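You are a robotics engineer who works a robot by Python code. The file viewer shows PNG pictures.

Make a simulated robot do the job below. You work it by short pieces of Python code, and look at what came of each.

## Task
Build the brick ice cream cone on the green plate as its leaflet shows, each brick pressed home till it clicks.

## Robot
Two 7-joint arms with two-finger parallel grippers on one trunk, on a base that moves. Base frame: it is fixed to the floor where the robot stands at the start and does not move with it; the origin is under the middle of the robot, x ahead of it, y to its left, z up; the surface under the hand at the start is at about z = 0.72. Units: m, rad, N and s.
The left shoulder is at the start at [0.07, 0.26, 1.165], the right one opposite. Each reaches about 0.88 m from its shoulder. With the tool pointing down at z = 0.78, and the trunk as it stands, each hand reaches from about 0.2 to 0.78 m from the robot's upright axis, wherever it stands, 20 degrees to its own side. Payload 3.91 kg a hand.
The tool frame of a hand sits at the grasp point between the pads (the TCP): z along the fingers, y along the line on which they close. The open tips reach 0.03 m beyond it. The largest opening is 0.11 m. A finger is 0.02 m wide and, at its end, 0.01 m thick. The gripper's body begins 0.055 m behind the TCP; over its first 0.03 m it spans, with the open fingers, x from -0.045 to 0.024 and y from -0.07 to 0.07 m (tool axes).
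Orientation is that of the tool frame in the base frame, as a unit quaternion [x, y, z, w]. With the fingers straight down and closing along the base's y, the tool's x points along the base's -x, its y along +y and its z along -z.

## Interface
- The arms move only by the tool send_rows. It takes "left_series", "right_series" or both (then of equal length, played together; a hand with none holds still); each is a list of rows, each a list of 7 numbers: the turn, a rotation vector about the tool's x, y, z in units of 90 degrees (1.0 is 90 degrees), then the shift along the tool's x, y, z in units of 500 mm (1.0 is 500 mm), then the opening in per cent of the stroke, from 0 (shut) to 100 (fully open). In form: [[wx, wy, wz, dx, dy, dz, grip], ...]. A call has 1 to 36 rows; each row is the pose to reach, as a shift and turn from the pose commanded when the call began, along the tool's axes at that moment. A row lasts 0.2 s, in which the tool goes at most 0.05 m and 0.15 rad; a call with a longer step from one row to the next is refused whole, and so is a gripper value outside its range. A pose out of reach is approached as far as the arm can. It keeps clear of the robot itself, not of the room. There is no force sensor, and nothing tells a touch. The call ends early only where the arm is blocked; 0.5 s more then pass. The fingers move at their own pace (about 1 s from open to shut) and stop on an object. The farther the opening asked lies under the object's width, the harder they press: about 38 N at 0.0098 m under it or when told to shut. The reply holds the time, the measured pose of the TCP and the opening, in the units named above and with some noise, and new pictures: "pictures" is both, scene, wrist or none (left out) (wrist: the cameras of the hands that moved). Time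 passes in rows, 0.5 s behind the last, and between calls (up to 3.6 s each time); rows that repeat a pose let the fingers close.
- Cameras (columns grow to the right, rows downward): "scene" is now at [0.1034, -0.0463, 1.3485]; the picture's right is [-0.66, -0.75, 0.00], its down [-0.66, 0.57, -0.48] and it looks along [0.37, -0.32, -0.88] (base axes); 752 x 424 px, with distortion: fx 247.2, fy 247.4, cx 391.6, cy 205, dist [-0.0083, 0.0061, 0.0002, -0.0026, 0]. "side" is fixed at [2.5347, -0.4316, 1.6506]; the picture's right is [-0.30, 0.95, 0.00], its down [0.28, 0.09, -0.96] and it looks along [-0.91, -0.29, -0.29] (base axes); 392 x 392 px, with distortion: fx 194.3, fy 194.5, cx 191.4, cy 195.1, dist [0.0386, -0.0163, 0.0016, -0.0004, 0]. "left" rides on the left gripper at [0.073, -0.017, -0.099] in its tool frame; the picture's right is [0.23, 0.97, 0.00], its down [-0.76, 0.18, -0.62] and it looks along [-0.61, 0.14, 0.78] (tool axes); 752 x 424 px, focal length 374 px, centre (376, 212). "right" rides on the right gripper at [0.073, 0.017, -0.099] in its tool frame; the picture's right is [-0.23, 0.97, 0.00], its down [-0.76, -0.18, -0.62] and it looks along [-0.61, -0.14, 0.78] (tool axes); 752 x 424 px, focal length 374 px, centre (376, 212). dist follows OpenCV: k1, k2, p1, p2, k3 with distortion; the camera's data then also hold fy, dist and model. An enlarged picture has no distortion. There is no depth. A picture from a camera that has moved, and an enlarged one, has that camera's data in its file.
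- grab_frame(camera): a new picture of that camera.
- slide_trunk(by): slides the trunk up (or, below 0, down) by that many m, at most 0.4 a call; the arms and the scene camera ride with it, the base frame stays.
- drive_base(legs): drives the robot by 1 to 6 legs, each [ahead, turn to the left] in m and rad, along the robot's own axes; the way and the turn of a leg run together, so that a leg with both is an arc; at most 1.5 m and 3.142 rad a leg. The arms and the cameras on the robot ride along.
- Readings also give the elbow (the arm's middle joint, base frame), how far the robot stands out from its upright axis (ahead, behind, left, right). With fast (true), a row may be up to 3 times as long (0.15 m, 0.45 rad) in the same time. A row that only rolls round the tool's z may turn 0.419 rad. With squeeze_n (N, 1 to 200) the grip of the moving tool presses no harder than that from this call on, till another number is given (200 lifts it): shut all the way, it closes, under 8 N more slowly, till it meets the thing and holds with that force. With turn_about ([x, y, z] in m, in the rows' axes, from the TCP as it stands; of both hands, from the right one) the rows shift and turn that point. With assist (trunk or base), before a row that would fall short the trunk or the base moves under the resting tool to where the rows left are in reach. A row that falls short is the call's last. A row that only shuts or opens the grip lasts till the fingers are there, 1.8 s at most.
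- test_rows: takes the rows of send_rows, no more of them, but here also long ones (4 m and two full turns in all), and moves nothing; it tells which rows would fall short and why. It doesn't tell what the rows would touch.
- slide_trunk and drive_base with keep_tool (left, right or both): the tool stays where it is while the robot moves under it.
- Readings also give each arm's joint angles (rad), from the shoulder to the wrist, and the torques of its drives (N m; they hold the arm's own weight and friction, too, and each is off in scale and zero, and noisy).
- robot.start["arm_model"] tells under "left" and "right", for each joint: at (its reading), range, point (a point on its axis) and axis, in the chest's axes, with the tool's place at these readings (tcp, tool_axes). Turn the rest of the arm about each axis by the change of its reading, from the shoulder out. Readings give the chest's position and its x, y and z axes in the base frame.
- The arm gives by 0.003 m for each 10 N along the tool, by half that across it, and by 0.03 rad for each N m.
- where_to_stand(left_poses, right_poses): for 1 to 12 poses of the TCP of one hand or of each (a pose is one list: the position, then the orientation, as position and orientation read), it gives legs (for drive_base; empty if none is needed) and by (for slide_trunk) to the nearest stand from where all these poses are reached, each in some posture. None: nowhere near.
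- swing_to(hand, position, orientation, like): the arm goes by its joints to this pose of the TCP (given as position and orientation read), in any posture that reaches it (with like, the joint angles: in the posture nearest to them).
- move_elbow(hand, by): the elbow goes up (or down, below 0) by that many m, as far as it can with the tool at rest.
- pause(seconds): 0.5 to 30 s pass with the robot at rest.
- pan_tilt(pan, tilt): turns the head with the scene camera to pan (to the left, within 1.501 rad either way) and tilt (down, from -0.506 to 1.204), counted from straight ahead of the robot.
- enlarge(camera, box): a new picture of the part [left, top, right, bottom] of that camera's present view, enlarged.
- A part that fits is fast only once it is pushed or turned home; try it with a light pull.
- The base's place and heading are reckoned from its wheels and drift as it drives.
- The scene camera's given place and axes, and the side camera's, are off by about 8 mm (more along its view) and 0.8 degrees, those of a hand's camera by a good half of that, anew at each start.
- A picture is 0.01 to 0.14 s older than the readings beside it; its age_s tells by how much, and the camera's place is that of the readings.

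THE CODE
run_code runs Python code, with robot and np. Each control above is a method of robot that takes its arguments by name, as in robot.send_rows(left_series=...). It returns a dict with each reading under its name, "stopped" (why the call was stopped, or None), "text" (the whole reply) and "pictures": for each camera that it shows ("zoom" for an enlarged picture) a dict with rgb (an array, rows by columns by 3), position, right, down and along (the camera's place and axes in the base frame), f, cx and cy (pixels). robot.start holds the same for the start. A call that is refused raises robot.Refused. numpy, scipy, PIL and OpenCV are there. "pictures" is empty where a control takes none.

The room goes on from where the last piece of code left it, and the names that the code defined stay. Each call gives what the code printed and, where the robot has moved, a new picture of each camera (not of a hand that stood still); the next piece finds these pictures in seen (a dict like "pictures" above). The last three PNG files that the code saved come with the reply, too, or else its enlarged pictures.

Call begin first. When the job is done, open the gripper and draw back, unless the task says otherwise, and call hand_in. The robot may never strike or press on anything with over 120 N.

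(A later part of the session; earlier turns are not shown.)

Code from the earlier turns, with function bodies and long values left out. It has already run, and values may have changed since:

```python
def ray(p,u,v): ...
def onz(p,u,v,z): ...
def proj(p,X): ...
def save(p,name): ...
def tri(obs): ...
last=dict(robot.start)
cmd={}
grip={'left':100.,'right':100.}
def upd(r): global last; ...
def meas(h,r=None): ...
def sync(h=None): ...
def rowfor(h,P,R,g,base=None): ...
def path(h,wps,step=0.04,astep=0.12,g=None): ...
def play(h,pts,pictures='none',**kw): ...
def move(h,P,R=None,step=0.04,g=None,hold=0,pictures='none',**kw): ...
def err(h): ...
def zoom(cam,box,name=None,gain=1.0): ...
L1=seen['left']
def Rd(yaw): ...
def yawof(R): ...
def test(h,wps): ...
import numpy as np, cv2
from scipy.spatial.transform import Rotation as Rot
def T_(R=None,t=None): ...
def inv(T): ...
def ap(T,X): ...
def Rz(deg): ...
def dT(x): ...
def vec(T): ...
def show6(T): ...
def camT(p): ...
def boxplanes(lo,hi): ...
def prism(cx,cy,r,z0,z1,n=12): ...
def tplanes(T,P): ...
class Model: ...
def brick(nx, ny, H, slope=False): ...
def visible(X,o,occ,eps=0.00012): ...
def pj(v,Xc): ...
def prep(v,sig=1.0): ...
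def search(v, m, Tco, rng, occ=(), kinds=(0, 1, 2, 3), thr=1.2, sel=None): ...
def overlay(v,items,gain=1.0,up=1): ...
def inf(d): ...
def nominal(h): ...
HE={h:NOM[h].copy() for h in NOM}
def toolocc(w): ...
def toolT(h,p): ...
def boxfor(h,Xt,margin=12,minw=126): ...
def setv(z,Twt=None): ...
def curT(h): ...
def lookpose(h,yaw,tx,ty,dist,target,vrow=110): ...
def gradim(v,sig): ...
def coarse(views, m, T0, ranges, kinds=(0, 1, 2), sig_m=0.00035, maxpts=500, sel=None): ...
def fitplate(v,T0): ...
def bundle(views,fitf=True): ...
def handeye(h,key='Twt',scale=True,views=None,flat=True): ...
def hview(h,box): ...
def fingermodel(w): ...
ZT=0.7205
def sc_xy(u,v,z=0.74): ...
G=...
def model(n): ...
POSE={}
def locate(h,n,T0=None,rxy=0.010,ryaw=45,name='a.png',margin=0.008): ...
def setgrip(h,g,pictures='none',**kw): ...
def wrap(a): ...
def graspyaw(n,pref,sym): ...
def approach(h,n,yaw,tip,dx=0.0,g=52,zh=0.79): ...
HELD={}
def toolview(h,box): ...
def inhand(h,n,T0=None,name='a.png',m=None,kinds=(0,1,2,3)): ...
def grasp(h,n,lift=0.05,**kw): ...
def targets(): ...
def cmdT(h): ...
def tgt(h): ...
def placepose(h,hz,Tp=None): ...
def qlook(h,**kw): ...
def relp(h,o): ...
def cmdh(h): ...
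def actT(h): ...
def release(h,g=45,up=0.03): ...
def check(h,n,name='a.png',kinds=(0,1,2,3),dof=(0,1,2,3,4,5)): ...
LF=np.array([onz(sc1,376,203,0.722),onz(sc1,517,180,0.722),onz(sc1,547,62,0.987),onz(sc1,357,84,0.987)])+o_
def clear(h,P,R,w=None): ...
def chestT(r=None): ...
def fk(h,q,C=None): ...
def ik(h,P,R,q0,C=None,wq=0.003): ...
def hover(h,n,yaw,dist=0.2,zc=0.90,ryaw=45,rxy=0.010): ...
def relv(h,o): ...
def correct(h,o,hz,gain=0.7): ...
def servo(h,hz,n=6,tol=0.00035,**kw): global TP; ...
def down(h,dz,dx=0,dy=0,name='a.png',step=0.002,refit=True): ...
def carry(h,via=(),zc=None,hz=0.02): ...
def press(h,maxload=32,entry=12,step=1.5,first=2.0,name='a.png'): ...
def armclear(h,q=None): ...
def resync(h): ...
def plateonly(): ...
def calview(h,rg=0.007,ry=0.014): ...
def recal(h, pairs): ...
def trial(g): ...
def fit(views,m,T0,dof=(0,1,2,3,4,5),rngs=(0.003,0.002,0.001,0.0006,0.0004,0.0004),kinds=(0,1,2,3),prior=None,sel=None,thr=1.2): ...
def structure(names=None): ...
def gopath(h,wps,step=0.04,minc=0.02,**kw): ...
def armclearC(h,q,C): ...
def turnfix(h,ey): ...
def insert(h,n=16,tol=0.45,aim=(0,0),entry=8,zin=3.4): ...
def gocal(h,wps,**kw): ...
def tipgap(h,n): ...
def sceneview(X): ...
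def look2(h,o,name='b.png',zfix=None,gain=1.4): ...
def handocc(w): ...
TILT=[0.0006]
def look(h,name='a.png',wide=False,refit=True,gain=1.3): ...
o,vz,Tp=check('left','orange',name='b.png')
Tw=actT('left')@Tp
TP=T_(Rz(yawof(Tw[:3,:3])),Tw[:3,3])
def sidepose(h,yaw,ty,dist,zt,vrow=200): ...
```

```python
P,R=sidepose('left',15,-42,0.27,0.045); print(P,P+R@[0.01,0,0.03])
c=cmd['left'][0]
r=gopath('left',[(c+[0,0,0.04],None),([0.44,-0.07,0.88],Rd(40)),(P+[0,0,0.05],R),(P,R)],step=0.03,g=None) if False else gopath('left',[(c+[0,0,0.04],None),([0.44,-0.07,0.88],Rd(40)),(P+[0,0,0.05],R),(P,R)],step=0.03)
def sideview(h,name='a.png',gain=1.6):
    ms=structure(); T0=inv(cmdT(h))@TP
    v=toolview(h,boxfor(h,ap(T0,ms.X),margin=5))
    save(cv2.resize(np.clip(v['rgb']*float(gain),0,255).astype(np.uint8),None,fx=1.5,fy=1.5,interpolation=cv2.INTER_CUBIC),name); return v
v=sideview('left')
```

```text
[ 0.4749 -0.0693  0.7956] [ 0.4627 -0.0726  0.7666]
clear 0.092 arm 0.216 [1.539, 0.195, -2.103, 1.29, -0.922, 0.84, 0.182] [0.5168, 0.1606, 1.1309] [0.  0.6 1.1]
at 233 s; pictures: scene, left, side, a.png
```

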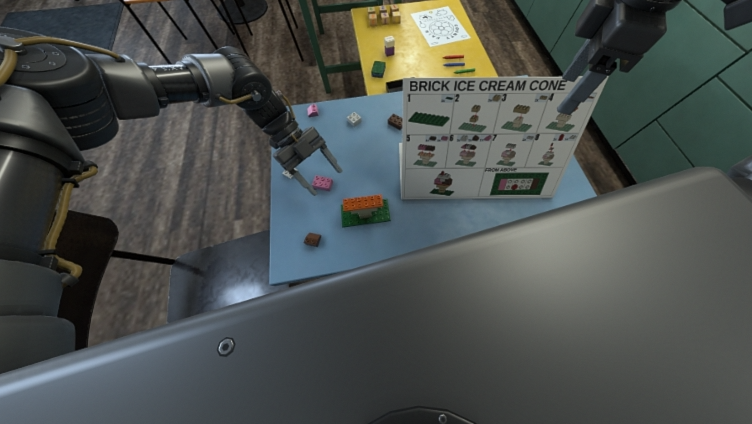

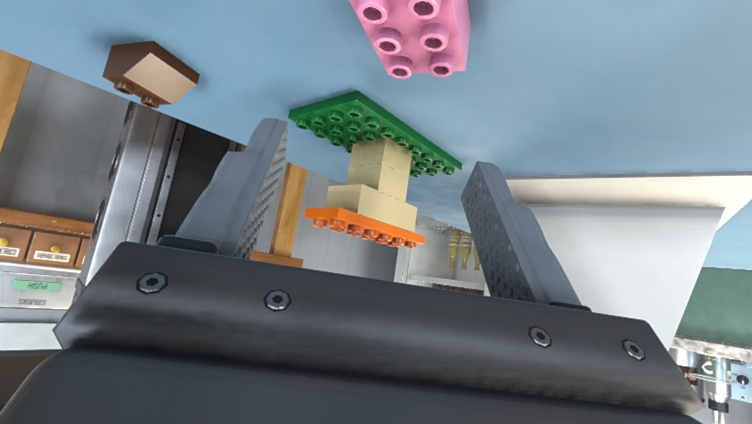

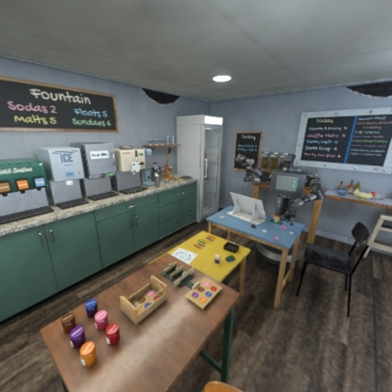

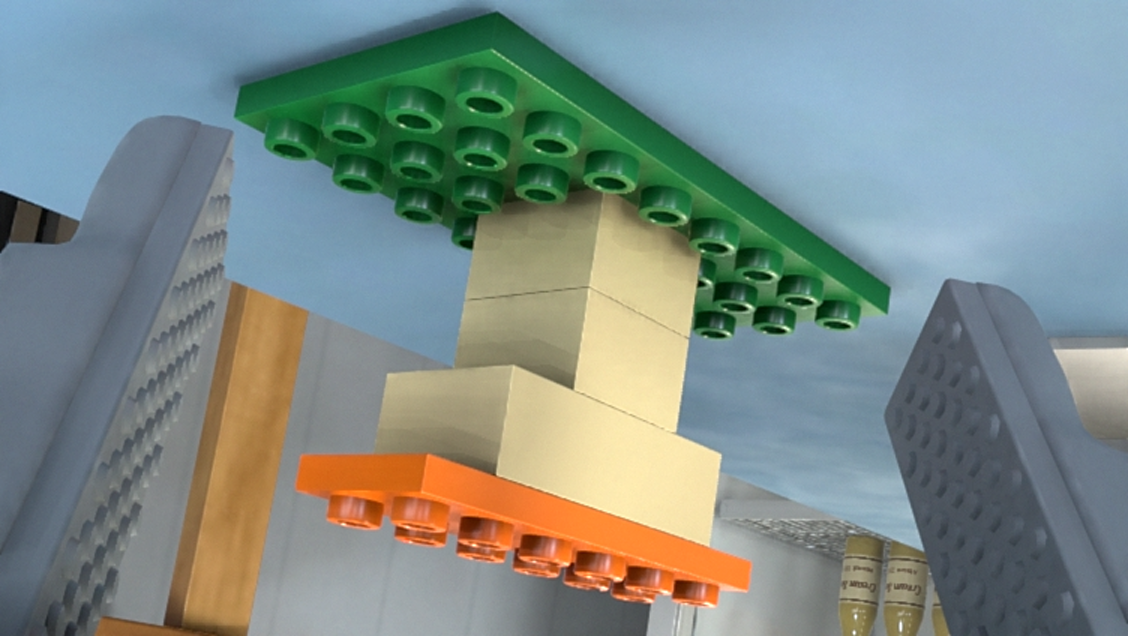

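```python
POSE['pink']=T_(Rz(55),np.r_[G['pink']+[0.002,0.002],ZT])
P,R=lookpose('left',55,0,0,0.2,POSE['pink'][:3,3]+[0,0,0.014])
r=gopath('left',[(cmd['left'][0]+[0,0,0.05],None),(P+[0,0,0.04],R),(P,R)],step=0.03)
v,T=locate('left','pink',ryaw=30)
```

```text
clear 0.151 arm 0.168 [1.669, 0.147, -2.018, 1.7, -1.131, 0.042, 1.222] [0.5116, 0.1426, 1.177] [ 0.2 -0.2 -0. ]
pink [489.33 -63.83 721.05   0.     0.    44.27] -> [489.23 -64.05 720.5 ] {'n': 422, 'rms': 0.044, 'frac': 0.86, 'sd': array([0.16, 0.06, 0.36, 0.  , 0.  , 0.08]), 'q': array([ 0.03, -0.02,  0.01, -0.01])} score 0.82
at 236 s; pictures: scene, left, side, a.png
```

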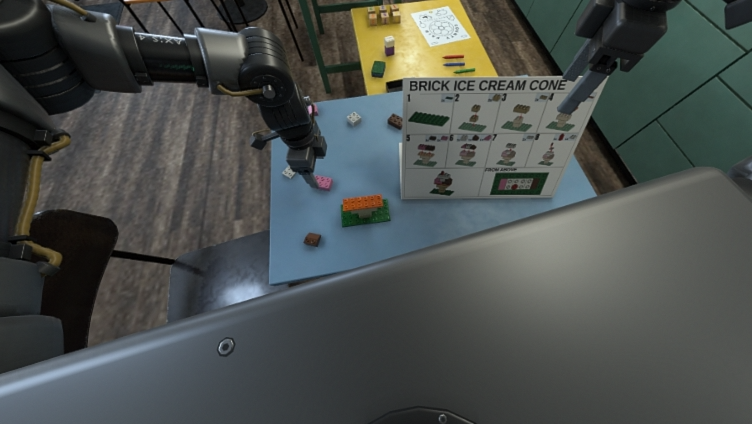

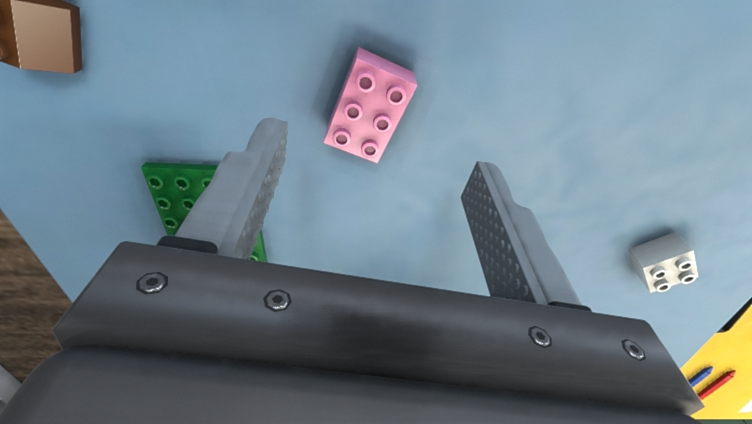

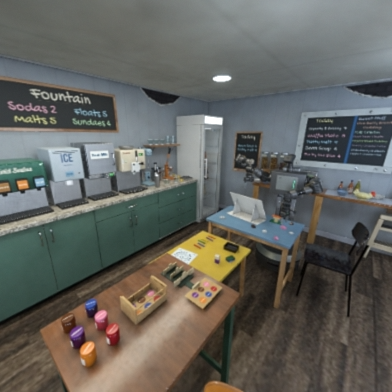

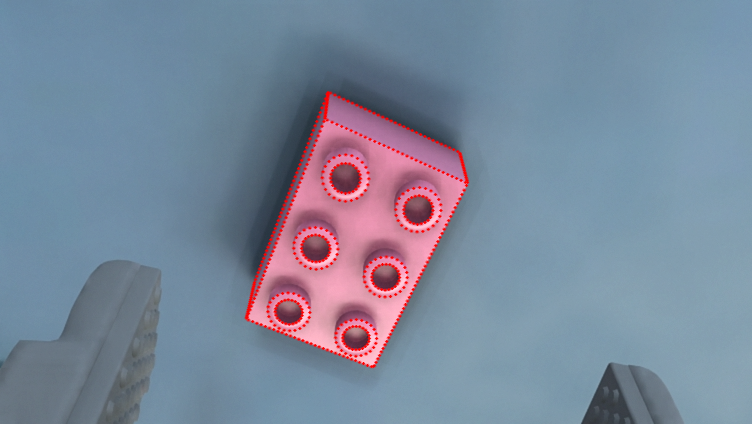

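```python
yaw=graspyaw('pink',50,180)
r=approach('left','pink',yaw,0.005,dx=0.005,g=48)
v=grasp('left','pink')
r=carry('left',hz=0.015)
o=servo('left',0.0055,n=3,wide=True,tol=0.0005)
s2=look2('left',o)
```

```text
pink [489.37 -64.78 720.63   0.     0.    44.  ] -> [489.34 -64.83 720.5 ] {'n': 421, 'rms': 0.047, 'frac': 0.92, 'sd': array([0.16, 0.05, 0.32, 0.  , 0.  , 0.08]), 'q': array([ 0.03, -0.01, -0.01, -0.  ])} score 0.85
pink [490.19 -64.69 720.19   0.     0.    44.2 ] -> [490.29 -64.52 720.5 ] {'n': 421, 'rms': 0.05, 'frac': 0.92, 'sd': array([0.16, 0.05, 0.26, 0.  , 0.  , 0.09]), 'q': array([ 0.01, -0.02, -0.02,  0.05])} score 0.84
brick in tool [ 5.71  0.49 35.31  0.    0.    0.  ] err (array([-0.6439,  0.2051,  0.6   ]), array([ 0.1491, -0.0633, -0.0985]))
width 0.0304
in hand [ 4.56  0.17 35.52  0.08 -0.21 -0.08] {'n': 397, 'rms': 0.05, 'frac': 0.91, 'sd': array([0.18, 0.09, 0.26, 0.22, 0.19, 0.11]), 'q': array([ 0.03, -0.01,  0.03,  0.03])} w 0.0304
clear 0.104
servo [ 1.04  0.97 16.1 ] [-0.23 -0.18 -0.03] pl [ 351.3  -117.56  720.81    0.      0.01 -115.21] 0.71 0.95
servo [0.45 0.36 4.7 ] [-0.27 -0.17 -0.11] pl [ 350.04 -118.53  720.95    0.01    0.   -115.15] 0.69 0.98
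  scene rel [-0.59  2.    4.7   0.53] 0.72 0 0 cam [14.74  5.45 -3.93  0.36  0.16 -0.79]
at 246 s; pictures: scene, left, side, a.png, b.png
```

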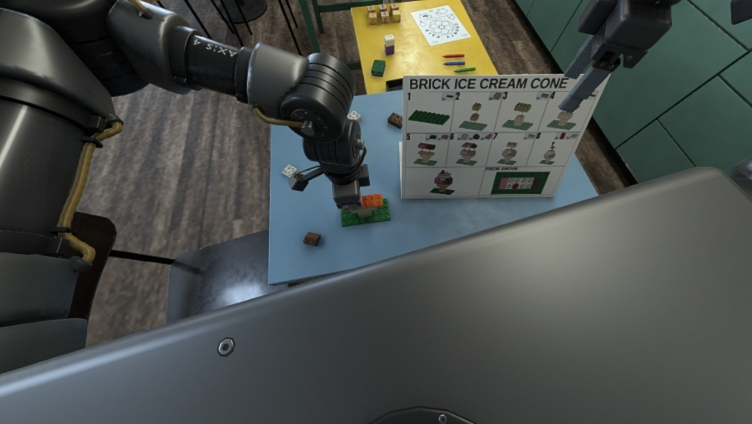

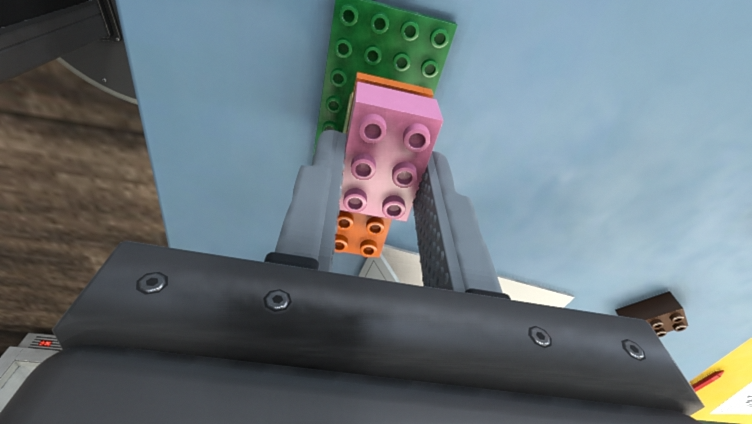

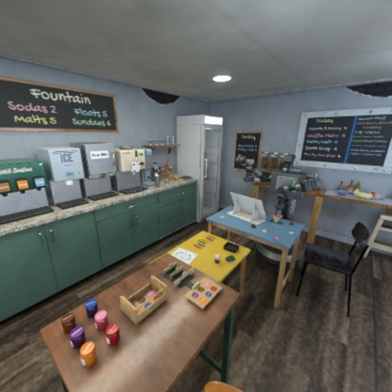

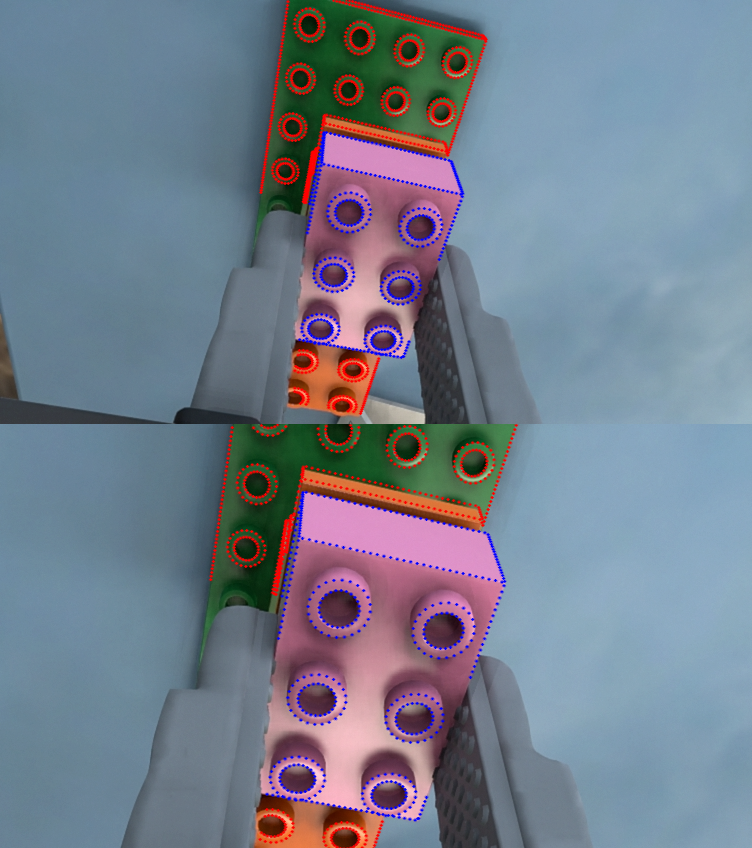

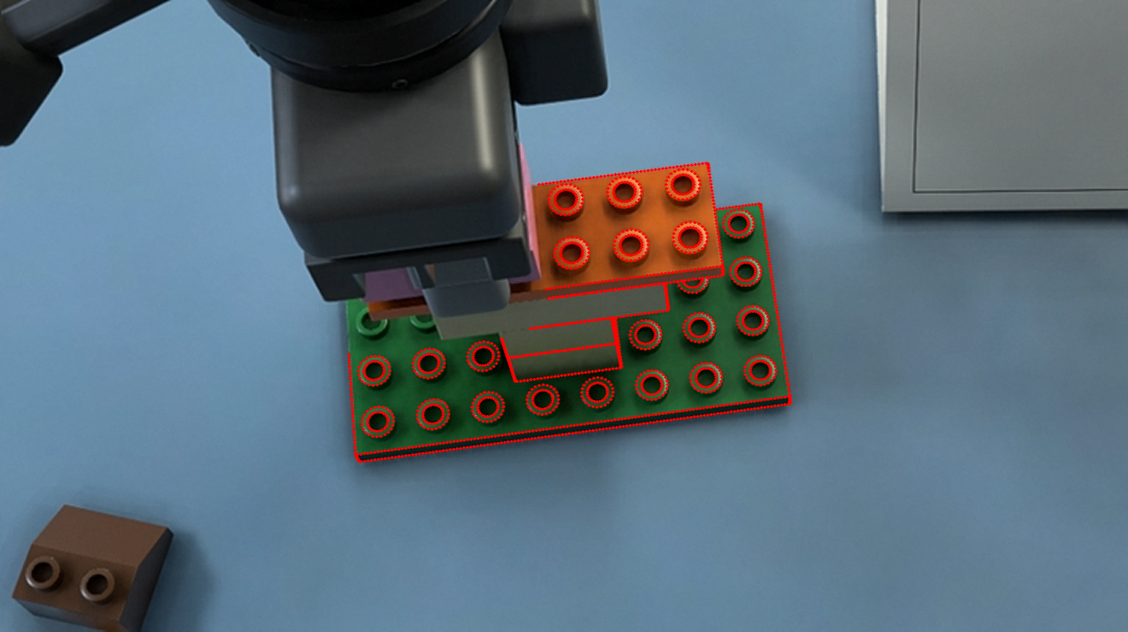

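```python
TILT[0]=0.002
o,ok=insert('left',zin=3.2)
```

```text
h 4.7 rel [-0.4   0.45  5.05] [-0.3  -0.62 -0.16] slip [0.02 0.03 0.01] err [0.5 0.7 1.5] pl [ 349.9  -118.74    0.48    0.25 -115.09] 0.74 0.97
h 3.7 rel [-0.39  0.47  5.09] [-0.29 -0.64 -0.16] slip [0.02 0.04 0.02] err [0.5 0.7 2.6] pl [ 350.35 -118.01    0.48    0.28 -115.09] 0.75 0.95
h 2.9 rel [-0.23 -0.15  3.8 ] [-0.15 -0.56 -0.11] slip [ 0.05  0.06 -0.05] err [0.4 1.1 0.5] pl [ 350.18 -118.95    0.47    0.26 -115.1 ] 0.77 0.98
h 1.9 rel [0.28 0.04 2.96] [-0.15 -0.53 -0.17] slip [ 0.05  0.06 -0.05] err [1.2 0.5 0.8] pl [ 350.27 -118.47    0.46    0.22 -115.04] 0.78 0.97
entered
at 250 s; pictures: scene, side, a.png
```

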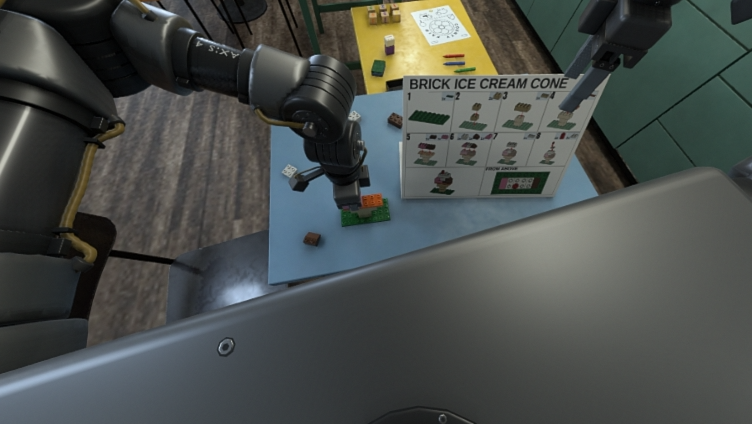

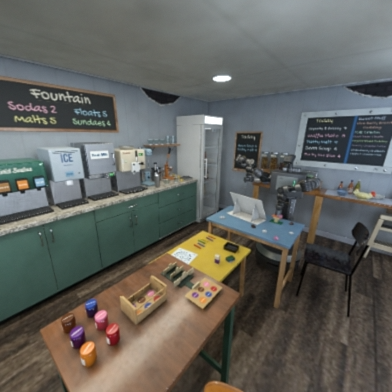

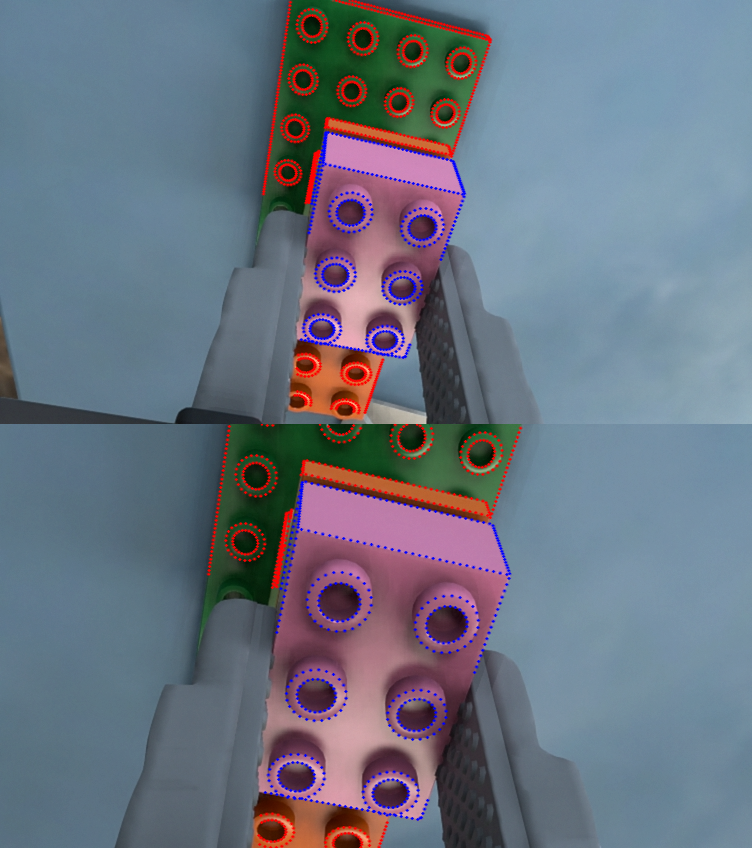

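```python
def press2(h,maxload=34,step=1.2,extra=2,zhome=0.7):
    k=0
    for i in range(30):
        o=down(h,step); load=(o['e'][2]-cmdh(h))/0.3
        if o['stop'] or o['frac']<0.45: print('halt'); break
        if o['e'][2]<zhome: k+=1
        if k>extra: print('home, load',round(load)); break
        if o['e'][2]>3.55 and load>14: print('not entering'); break
        if load>maxload: print('load limit',round(load)); break
    return o
o=press2('left')
z=zoom('scene',[300,165,425,235],'c.png',1.5)
```

```text
h 0.7 rel [0.26 0.02 2.93] [-0.15 -0.44 -0.15] slip [ 0.05  0.05 -0.1 ] err [1.2 0.5 1.9] pl [ 351.39 -118.04    0.41    0.2  -115.05] 0.77 0.97
h -0.5 rel [0.28 0.03 2.72] [-0.13 -0.4  -0.17] slip [ 0.05  0.04 -0.11] err [1.2 0.5 2.9] pl [ 351.36 -118.05    0.37    0.2  -115.03] 0.78 0.97
h -1.7 rel [0.21 0.03 2.48] [-0.07 -0.19 -0.14] slip [ 0.05  0.04 -0.09] err [1.7 0.4 4. ] pl [ 351.67 -118.46    0.12    0.09 -115.04] 0.78 0.98
h -2.9 rel [0.19 0.04 2.39] [-0.04 -0.08 -0.13] slip [ 0.05  0.04 -0.08] err [1.7 0.4 5.1] pl [ 351.57 -118.61   -0.01    0.04 -115.05] 0.78 0.97
h -4.1 rel [0.2  0.04 2.2 ] [-0.01 -0.04 -0.13] slip [ 0.04  0.03 -0.08] err [1.7 0.3 6.1] pl [ 351.53 -118.74   -0.07    0.03 -115.05] 0.78 0.98
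h -5.3 rel [0.11 0.04 0.8 ] [-0.    0.11 -0.11] slip [ 0.05  0.01 -0.17] err [ 0.9 -0.1  6.3] pl [ 350.62 -119.26   -0.14    0.02 -115.08] 0.77 0.97
h -6.5 rel [ 0.16  0.05 -0.4 ] [-0.02 -0.05 -0.16] slip [ 0.03  0.   -0.09] err [1.2 0.2 5.4] pl [ 351.02 -118.88   -0.04    0.03 -115.04] 0.77 0.96
h -7.7 rel [ 0.16  0.03 -0.39] [-0.02 -0.06 -0.15] slip [ 0.03  0.01 -0.1 ] err [1.3 0.2 6.5] pl [ 351.16 -118.85   -0.01    0.04 -115.06] 0.77 0.97
h -8.9 rel [ 0.22  0.05 -0.45] [-0.04 -0.09 -0.16] slip [ 0.04  0.03 -0.09] err [1.3 0.2 7.7] pl [ 351.24 -118.78    0.03    0.01 -115.05] 0.78 0.97
home, load 28
at 256 s; pictures: scene, left, side, a.png, c.png
```

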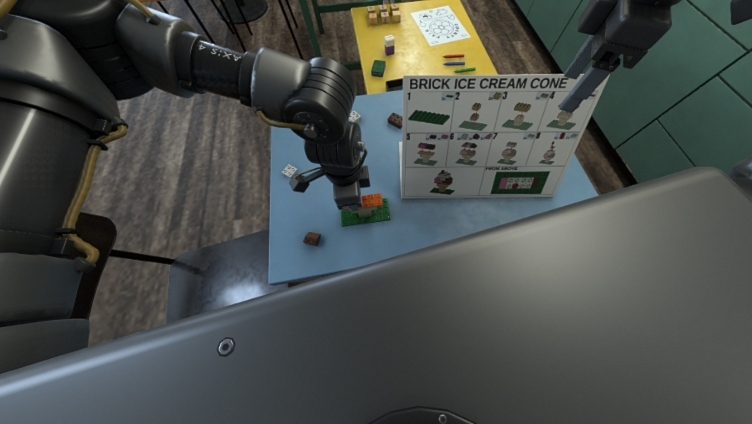

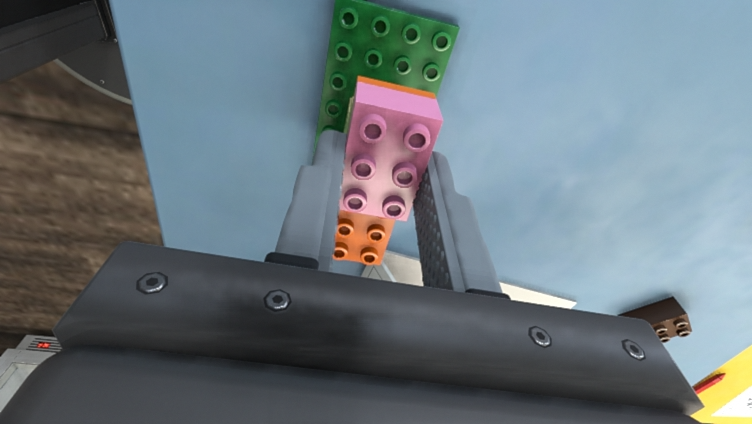

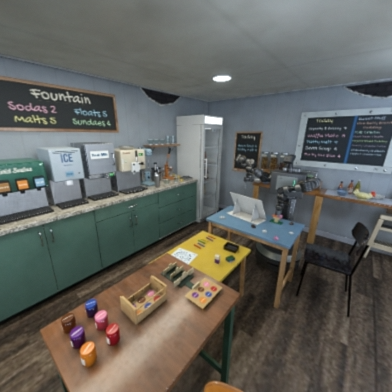

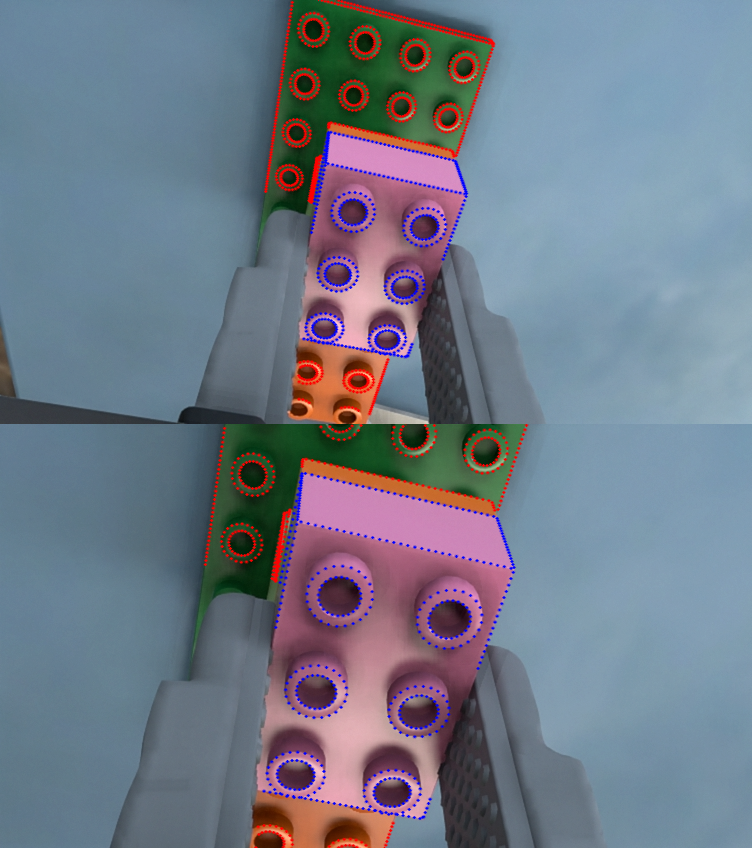

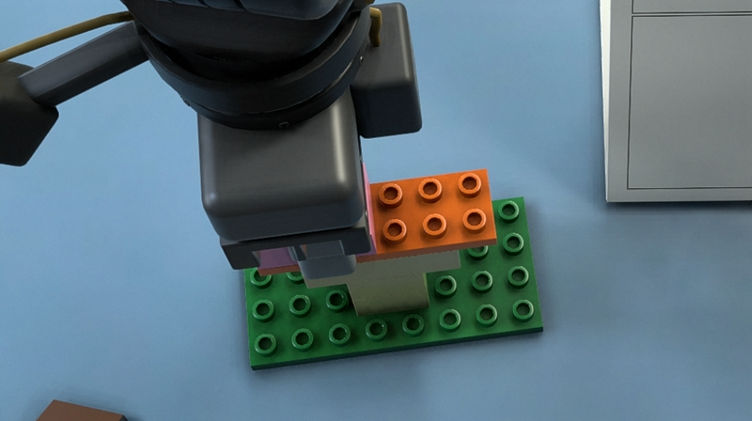

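```python
def updTP(h,Tp):
    global TP
    Tw=actT(h)@Tp; TP=T_(Rz(yawof(Tw[:3,:3])),Tw[:3,3])
release('left',g=60,up=0.02)
o,vz,Tp=check('left','pink',name='b.png'); updTP('left',Tp)
c=cmd['left'][0]
r=gopath('left',[(c+[0,0,0.05],None),([0.45,0.2,0.98],Rd(90))])
a,b=onz(L1,22,121,0.74),onz(L1,60,141,0.74); yb=np.degrees(np.arctan2(*(b-a)[[1,0]])); print(a,b,yb)
POSE['brown']=T_(Rz(yb),[0.556,-0.356,ZT])
q=np.array(last['right_joint angles'])
for yaw in(yb+180,yb+360):
    P=np.r_[POSE['brown'][:2,3],0.755]
    q1,e=ik('right',P,Rd(yaw),np.array([1.6,0.2,-2.3,1.1,-0.9,0.4,2-np.radians(yaw-180)]));print(yaw,q1.round(2),round(e,4),armclear('right',q1),[round(clear('right',P+[0,0,dz],Rd(yaw),0.06),3) for dz in(0,0.05,0.1,0.15,0.2,0.25)])
```

```text
pink free fit [ 0.16  0.12 -0.49  0.12  0.11 -0.01] 0.85 | z only -0.12 0.84 | plate [ 352.17 -118.45  719.79   -0.01    0.09 -115.12] 0.64
clear 0.113 arm 0.459 [2.246, 0.897, -2.084, 2.429, -1.283, 0.297, 1.765] [0.4268, 0.4351, 1.2965] [ 0.2 -0.1  0.3]
[ 0.5443 -0.3566  0.74  ] [ 0.5779 -0.3368  0.74  ] 30.492872412580702
210.4928724125807 [ 1.57  0.13 -2.24  1.01 -0.98  0.34  1.73] 0.0 0.026 [np.float64(0.021), np.float64(0.037), np.float64(0.029), np.float64(0.035), np.float64(0.061), np.float64(0.073)]
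390.4928724125807 [ 1.57  0.13 -2.24  1.01 -0.98  0.34 -1.41] 0.0 0.026 [np.float64(0.02), np.float64(0.034), np.float64(0.043), np.float64(0.037), np.float64(0.048), np.float64(0.073)]
at 262 s; pictures: scene, left, side, b.png
```

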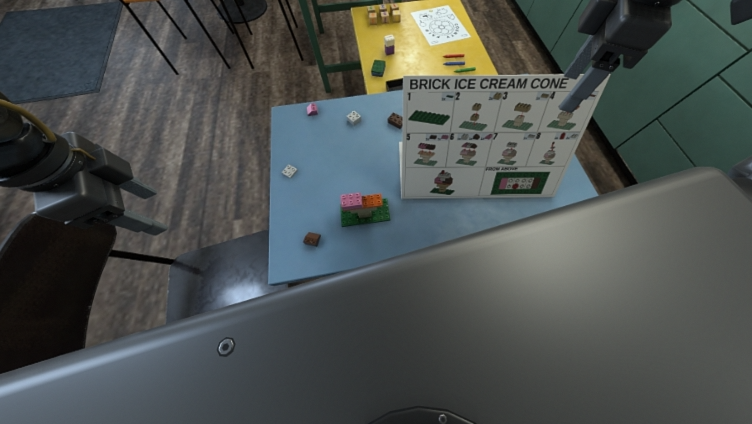

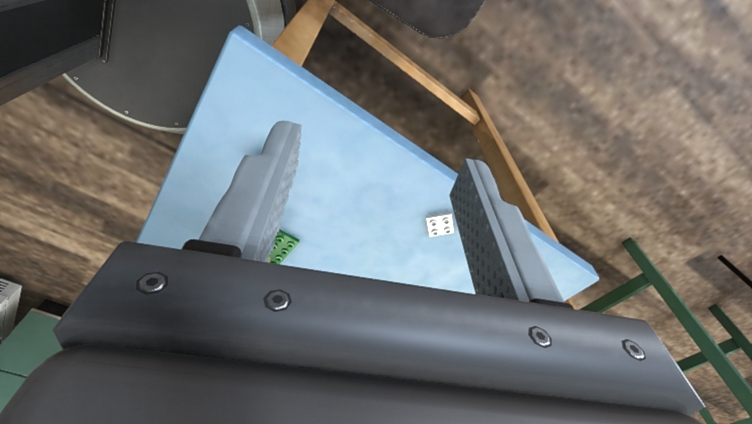

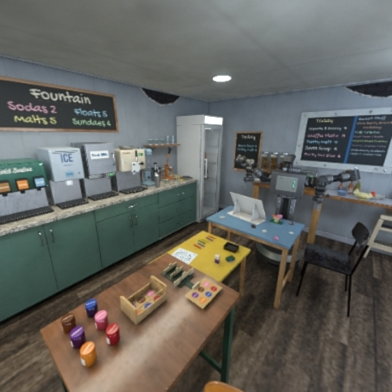

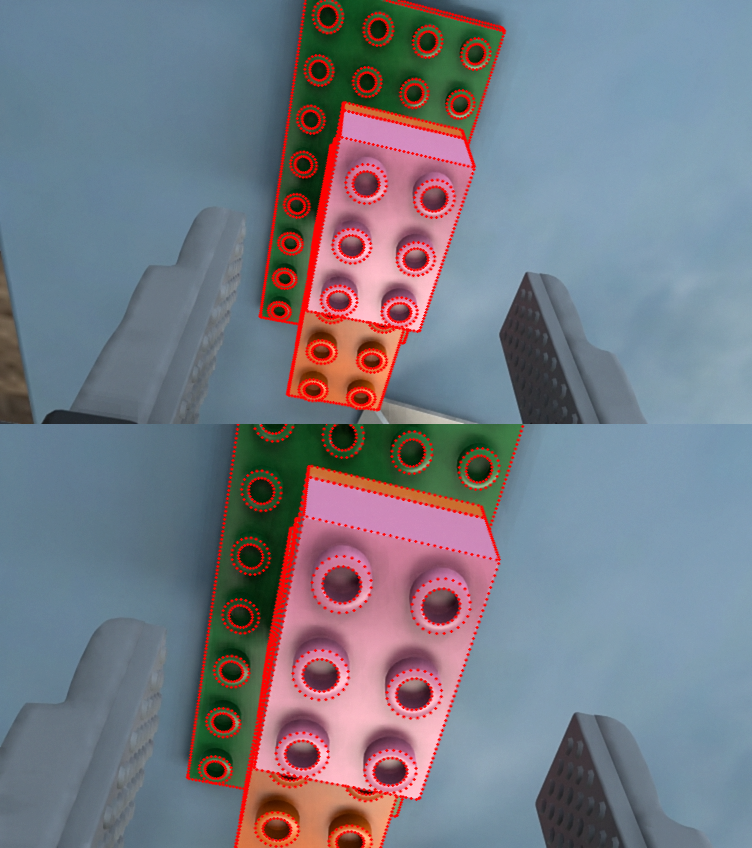

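```python
r=upd(robot.drive_base(legs=[[0,-0.37]])); print(r['stopped'],r['robot x, y, heading'],r['right_position'],r['left_position']); sync()
r=upd(robot.pan_tilt(pan=0.1,tilt=1.15))
for n,yaw in(('brown',yb),):
    P=np.r_[POSE[n][:2,3],0.755]
    for q0 in([1.6,0.0,-2.2,1.0,-1.0,0.4,0.6],[1.5,0.1,-1.9,0.9,-1.3,0.3,0.5]):
        q1,e=ik('left',P,Rd(yaw),np.array(q0));print(yaw,q1.round(2),round(e,4),armclear('left',q1),[round(clear('left',P+[0,0,dz],Rd(yaw),0.055),3) for dz in(0,0.05,0.1,0.15)])
P,R=placepose('left',0) if 'left' in HELD else (TP[:3,3]+[0,0,0.2],Rd(65))
r=gocal('left',[(cmd['left'][0]+[0,0,-0.02],Rd(67)),([0.42,-0.03,0.94],Rd(65)),(TP[:3,3]+Rd(65)[:,0]*0.03+[0,0,0.17],Rd(65))])
T_old=TP.copy()
o=look('left',wide=True)
```

```text
None [0.002, -0.0037, -0.667] [0.0393, -0.5002, 1.0787] [0.4925, 0.0213, 0.9812]
30.492872412580702 [ 1.5  -0.24 -2.47  0.57 -0.92  0.66  0.7 ] 0.0001 -0.0 [np.float64(0.02), np.float64(0.034), np.float64(0.043), np.float64(0.037)]
30.492872412580702 [ 1.46 -0.26 -2.41  0.47 -1.02  0.64  0.59] 0.0001 -0.004 [np.float64(0.02), np.float64(0.034), np.float64(0.043), np.float64(0.037)]
clear 0.271 arm 0.285 [2.185, 0.895, -2.093, 2.433, -1.271, 0.223, 1.742] [0.5608, 0.2437, 1.2839] [ 0.8  0.3 -1. ]
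clear 0.203 arm 0.232 [2.386, 0.414, -2.555, 2.51, -0.675, 0.082, 1.979] [0.5055, 0.1056, 1.3888] [7.3 6.1 2.6]
clear 0.129 arm 0.168 [2.07, 0.258, -2.236, 2.456, -0.871, -0.035, 2.25] [0.5229, 0.011, 1.3121] [8.1 7.8 3.4]
recal [ 6.64  2.82 -1.61  0.56  0.27 -0.22]
plate [ 352.64 -119.99  721.33   -0.01   -0.52 -115.37] 1932 0.83 0.063
at 269 s; pictures: scene, right, left, side, a.png
```

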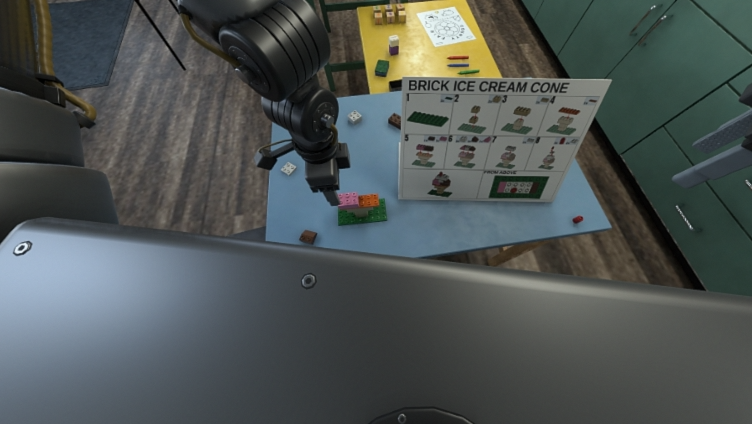

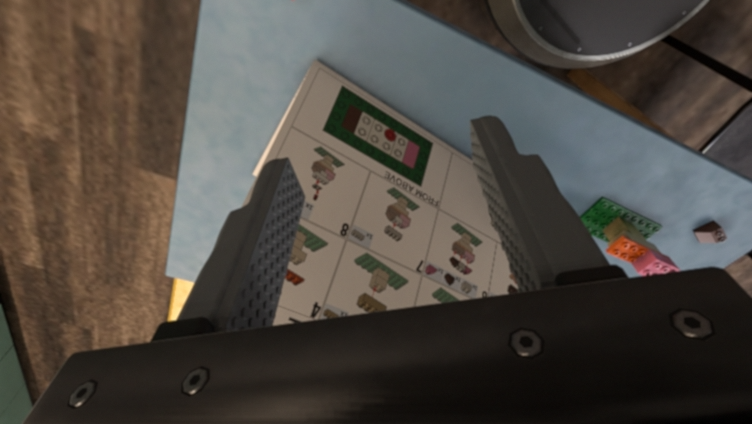

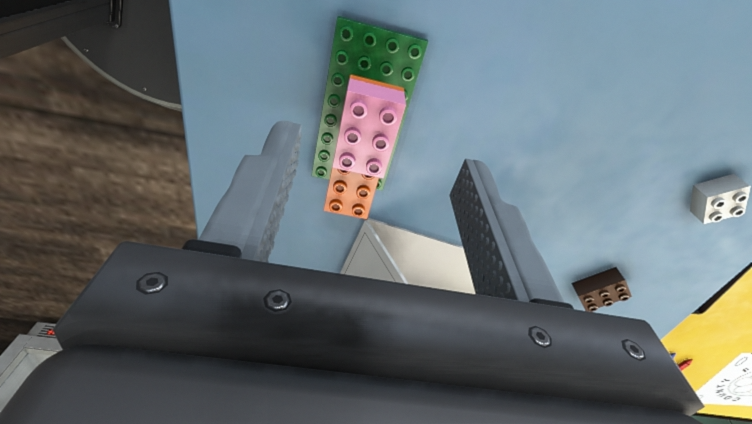

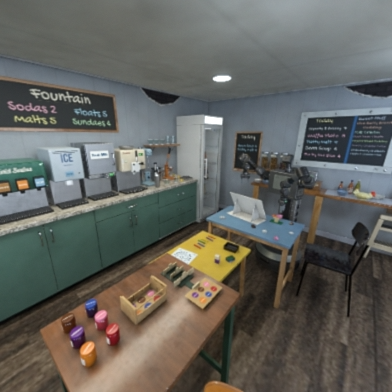

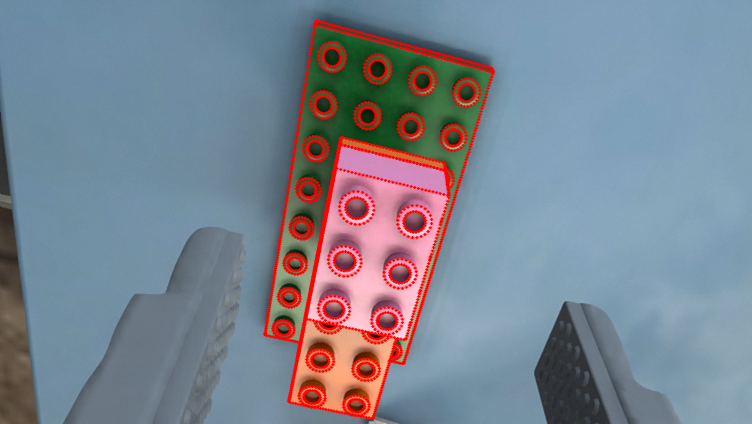

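```python
print(err('left'))
T=curT('left'); cmd['left']=(T[:3,3],T[:3,:3])
def chestat(hd,z=1.16): return T_(Rz(np.degrees(hd)),[0,0,z])
def tiltpose(c,yaw,ty,tip=0.005):
    R=Rd(yaw)@Rot.from_euler('y',ty,degrees=True).as_matrix()
    return np.r_[c[:2],ZT+0.011]-R@[0,0,0.024-0.01*abs(np.sin(np.radians(ty)))*-1],R
c=POSE['brown'][:3,3]
for h,hds,yaws in(('right',(0.1,-0.1,-0.3),(yb+360,)),('left',(-0.67,-0.85,-1.0),(yb,))):
  for hd in hds:
    for z in(1.10,1.16,1.24):
      row=[]
      for ty in(0,-12,-20):
        P,R=tiltpose(c,yaws[0],ty);C=chestat(hd,z)
        q0=np.array([1.6,0.1,-2.2,1.2,-1.0,0.4,-1.2 if h=='right' else 0.7])
        q1,e=ik(h,P,R,q0,C); row.append((ty,round(e,3),armclearC(h,q1,C)))
      print(h,hd,z,[tuple(float(x) for x in r_) for r_ in row],q1.round(2))
```

```text
(array([2.7869, 2.9375, 1.8027]), array([0.3289, 0.2561, 0.1247]))
right 0.1 1.1 [(0.0, 0.0, 0.053), (-12.0, 0.0, 0.062), (-20.0, 0.0, 0.062)] [ 1.75  0.5  -2.42  1.31 -1.21  0.46 -1.28]
right 0.1 1.16 [(0.0, 0.0, 0.055), (-12.0, 0.0, 0.067), (-20.0, 0.0, 0.068)] [ 1.62  0.47 -2.43  1.2  -1.13  0.43 -1.29]
right 0.1 1.24 [(0.0, 0.0, 0.056), (-12.0, 0.0, 0.07), (-20.0, 0.0, 0.07)] [ 1.43  0.38 -2.46  0.97 -1.02  0.46 -1.32]
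right -0.1 1.1 [(0.0, 0.0, 0.042), (-12.0, 0.0, 0.041), (-20.0, 0.0, 0.031)] [ 1.68  0.12 -2.53  0.97 -1.19  0.68 -1.41]
right -0.1 1.16 [(0.0, 0.0, 0.045), (-12.0, 0.0, 0.046), (-20.0, 0.0, 0.035)] [ 1.54  0.08 -2.56  0.81 -1.14  0.68 -1.44]
right -0.1 1.24 [(0.0, 0.0, 0.046), (-12.0, 0.0, 0.045), (-20.0, 0.027, 0.026)] [ 1.28 -0.01 -2.56  0.4  -1.18  0.7  -1.61]
right -0.3 1.1 [(0.0, 0.0, 0.022), (-12.0, 0.0, 0.006), (-20.0, 0.068, -0.005)] [ 1.55 -0.21 -2.56  0.5  -1.37  0.78 -1.72]
right -0.3 1.16 [(0.0, 0.0, 0.025), (-12.0, 0.006, 0.001), (-20.0, 0.094, 0.007)] [ 1.44 -0.21 -2.56  0.45 -1.28  0.72 -1.67]
right -0.3 1.24 [(0.0, 0.0, 0.022), (-12.0, 0.063, 0.01), (-20.0, 0.149, 0.017)] [ 1.3  -0.2  -2.56  0.39 -1.16  0.64 -1.61]
left -0.67 1.1 [(0.0, 0.0, 0.004), (-12.0, 0.0, 0.04), (-20.0, 0.0, 0.064)] [ 1.58 -0.03 -2.29  0.71 -0.81  0.83  0.67]
left -0.67 1.16 [(0.0, 0.0, -0.001), (-12.0, 0.0, 0.035), (-20.0, 0.0, 0.059)] [ 1.46 -0.08 -2.42  0.56 -0.65  0.89  0.73]
left -0.67 1.24 [(0.0, 0.05, -0.008), (-12.0, 0.037, 0.023), (-20.0, 0.039, 0.048)] [ 1.24 -0.16 -2.56  0.28 -0.49  0.97  0.78]
left -0.85 1.1 [(0.0, 0.0, 0.032), (-12.0, 0.0, 0.068), (-20.0, 0.0, 0.091)] [ 1.61  0.35 -2.1   1.09 -0.89  0.54  0.69]
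left -0.85 1.16 [(0.0, 0.0, 0.034), (-12.0, 0.0, 0.068), (-20.0, 0.0, 0.091)] [ 1.5   0.3  -2.13  0.97 -0.82  0.54  0.65]
left -0.85 1.24 [(0.0, 0.0, 0.028), (-12.0, 0.0, 0.06), (-20.0, 0.0, 0.08)] [ 1.33  0.19 -2.23  0.7  -0.69  0.63  0.62]
left -1.0 1.1 [(0.0, 0.0, 0.046), (-12.0, 0.0, 0.077), (-20.0, 0.0, 0.091)] [ 1.64  0.62 -2.09  1.33 -0.87  0.43  0.77]
left -1.0 1.16 [(0.0, 0.0, 0.048), (-12.0, 0.0, 0.077), (-20.0, 0.0, 0.091)] [ 1.52  0.58 -2.1   1.22 -0.79  0.41  0.72]
left -1.0 1.24 [(0.0, 0.0, 0.048), (-12.0, 0.0, 0.077), (-20.0, 0.0, 0.091)] [ 1.35  0.49 -2.12  1.01 -0.69  0.44  0.65]
at 269 s; pictures: none, as the robot has not moved
```

```python
def play(h,pts,pictures='none',**kw):
    r=None
    for i in range(0,len(pts),36):
        ch=pts[i:i+36]
        rows=[rowfor(h,*c) for c in ch]
        r=upd(robot.send_rows(**{h+'_series':rows},**kw))
        cmd[h]=(ch[-1][0],ch[-1][1]); grip[h]=ch[-1][2]
        if r['stopped'] or 'short' in r['text']:
            print('STOPPED',r['stopped'],[l for l in r['text'].split('\n') if 'short' in l]); r['stopped']=r['stopped'] or 'short'; sync(h); break
    return r
r=gopath('left',[([0.45,-0.07,0.92],Rd(65)),([0.56,0.09,0.93],Rd(60))])
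r=upd(robot.drive_base(legs=[[0,-0.33]])); print(r['stopped'],r['robot x, y, heading'],r['right_position'],r['left_position']); sync()
r=upd(robot.pan_tilt(pan=0.3,tilt=1.1))
c=POSE['brown'][:3,3]
r=gocal('left',[([0.6,-0.15,0.93],Rd(35)),([0.62,-0.27,0.92],Rd(yb)),([c[0]+0.04,c[1]+0.015,0.90],Rd(yb))],step=0.025)
v,T=locate('left','brown',ryaw=15,rxy=0.015)
```

```text
clear 0.144 arm 0.352 [2.215, 1.114, -2.269, 2.258, -1.318, 0.141, 1.211] [0.5507, 0.3192, 1.2476] [-0.9 -1.7 -3. ]
None [-0.0016, 0.0023, -1.002] [-0.1265, -0.4856, 1.0785] [0.5576, -0.0987, 0.9278]
clear 0.16 arm 0.167 [2.136, 1.005, -2.239, 1.993, -1.292, 0.194, 0.96] [0.6248, 0.078, 1.2548] [1.2 1.1 0.1]
clear 0.113 arm 0.125 [1.981, 0.689, -2.215, 1.566, -1.199, 0.309, 0.798] [0.5996, -0.0395, 1.2571] [ 2.3 -3.   0.6]
clear 0.075 arm 0.098 [1.887, 0.497, -2.21, 1.37, -1.148, 0.361, 0.826] [0.57, -0.1156, 1.2388] [ 1.5 -1.9 -1.4]
recal [ 0.99  2.09  0.22 -0.12  0.14 -0.13]
brown [ 558.49 -363.79  721.42    0.      0.     22.27] -> [ 558.16 -364.06  720.5 ] {'n': 425, 'rms': 0.049, 'frac': 0.8, 'sd': array([0.25, 0.08, 0.56, 0.  , 0.  , 0.09]), 'q': array([ 0.06,  0.02, -0.12, -0.  ])} score 0.77
at 278 s; pictures: scene, right, left, side, a.png
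```

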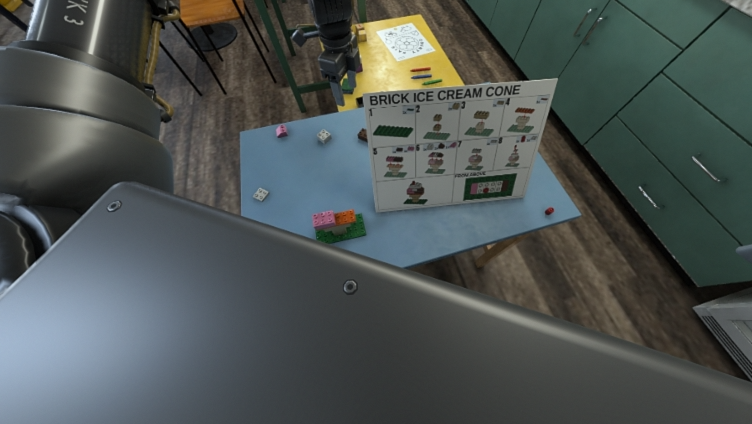

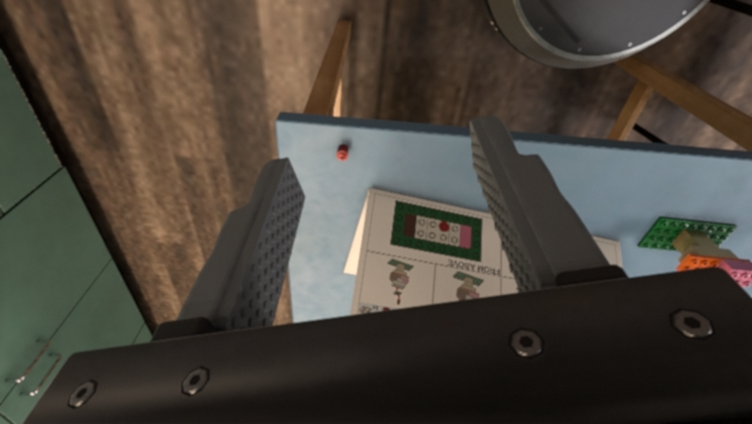

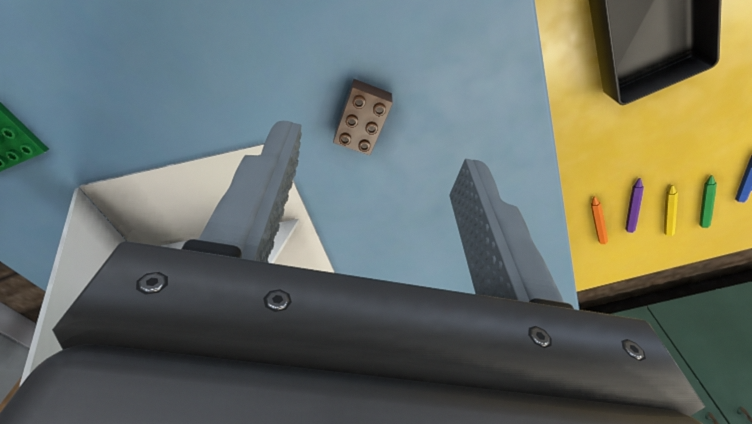

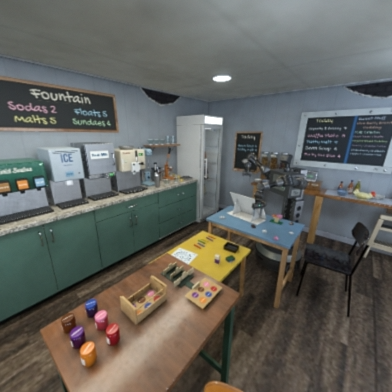

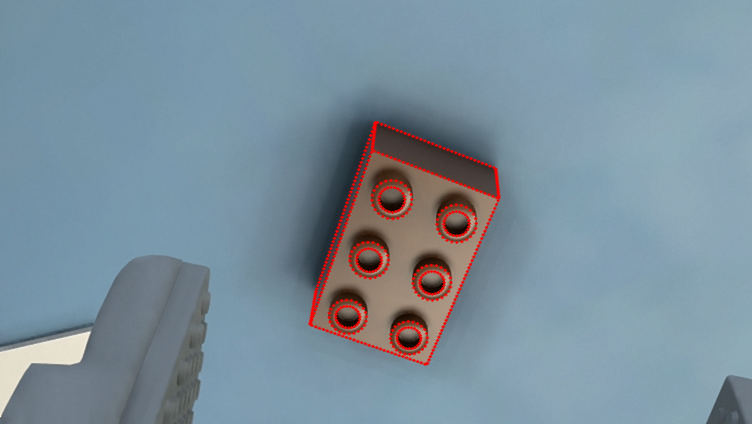

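```python
v=hview('left',[0,0,752,424]); setv(v,cmdT('left')); Tc=inv(v['Tcw'])
pv=dict(position=Tc[:3,3],right=Tc[:3,0],down=Tc[:3,1],along=Tc[:3,2],f=v['f'],cx=v['cx'],cy=v['cy'])
print(onz(pv,79,187,0.722),LF[0])
yaw=graspyaw('brown',25,180); c=POSE['brown'][:3,3]+Rd(yaw)[:,0]*0.005
setgrip('left',46)
r=gopath('left',[([c[0]+0.01,c[1]+0.004,0.84],Rd(yaw))],step=0.015)
r=gopath('left',[([c[0],c[1],0.795],Rd(yaw))],step=0.015)
z=zoom('side',[225,165,295,235],'a.png',1.3)
z=zoom('scene',[270,30,470,143],'b.png',1.3)
```

```text
[ 0.3262 -0.2227  0.722 ] [ 0.3289 -0.2219  0.722 ]
clear 0.064 arm 0.074 [1.763, 0.447, -2.175, 1.333, -1.103, 0.291, 0.719] [0.5662, -0.1365, 1.1965] [-0.1  1.   0.2]
clear 0.043 arm 0.063 [1.672, 0.419, -2.169, 1.295, -1.056, 0.239, 0.73] [0.5581, -0.1493, 1.1657] [-0.9  0.9 -1. ]
at 282 s; pictures: scene, left, side, a.png, b.png
```

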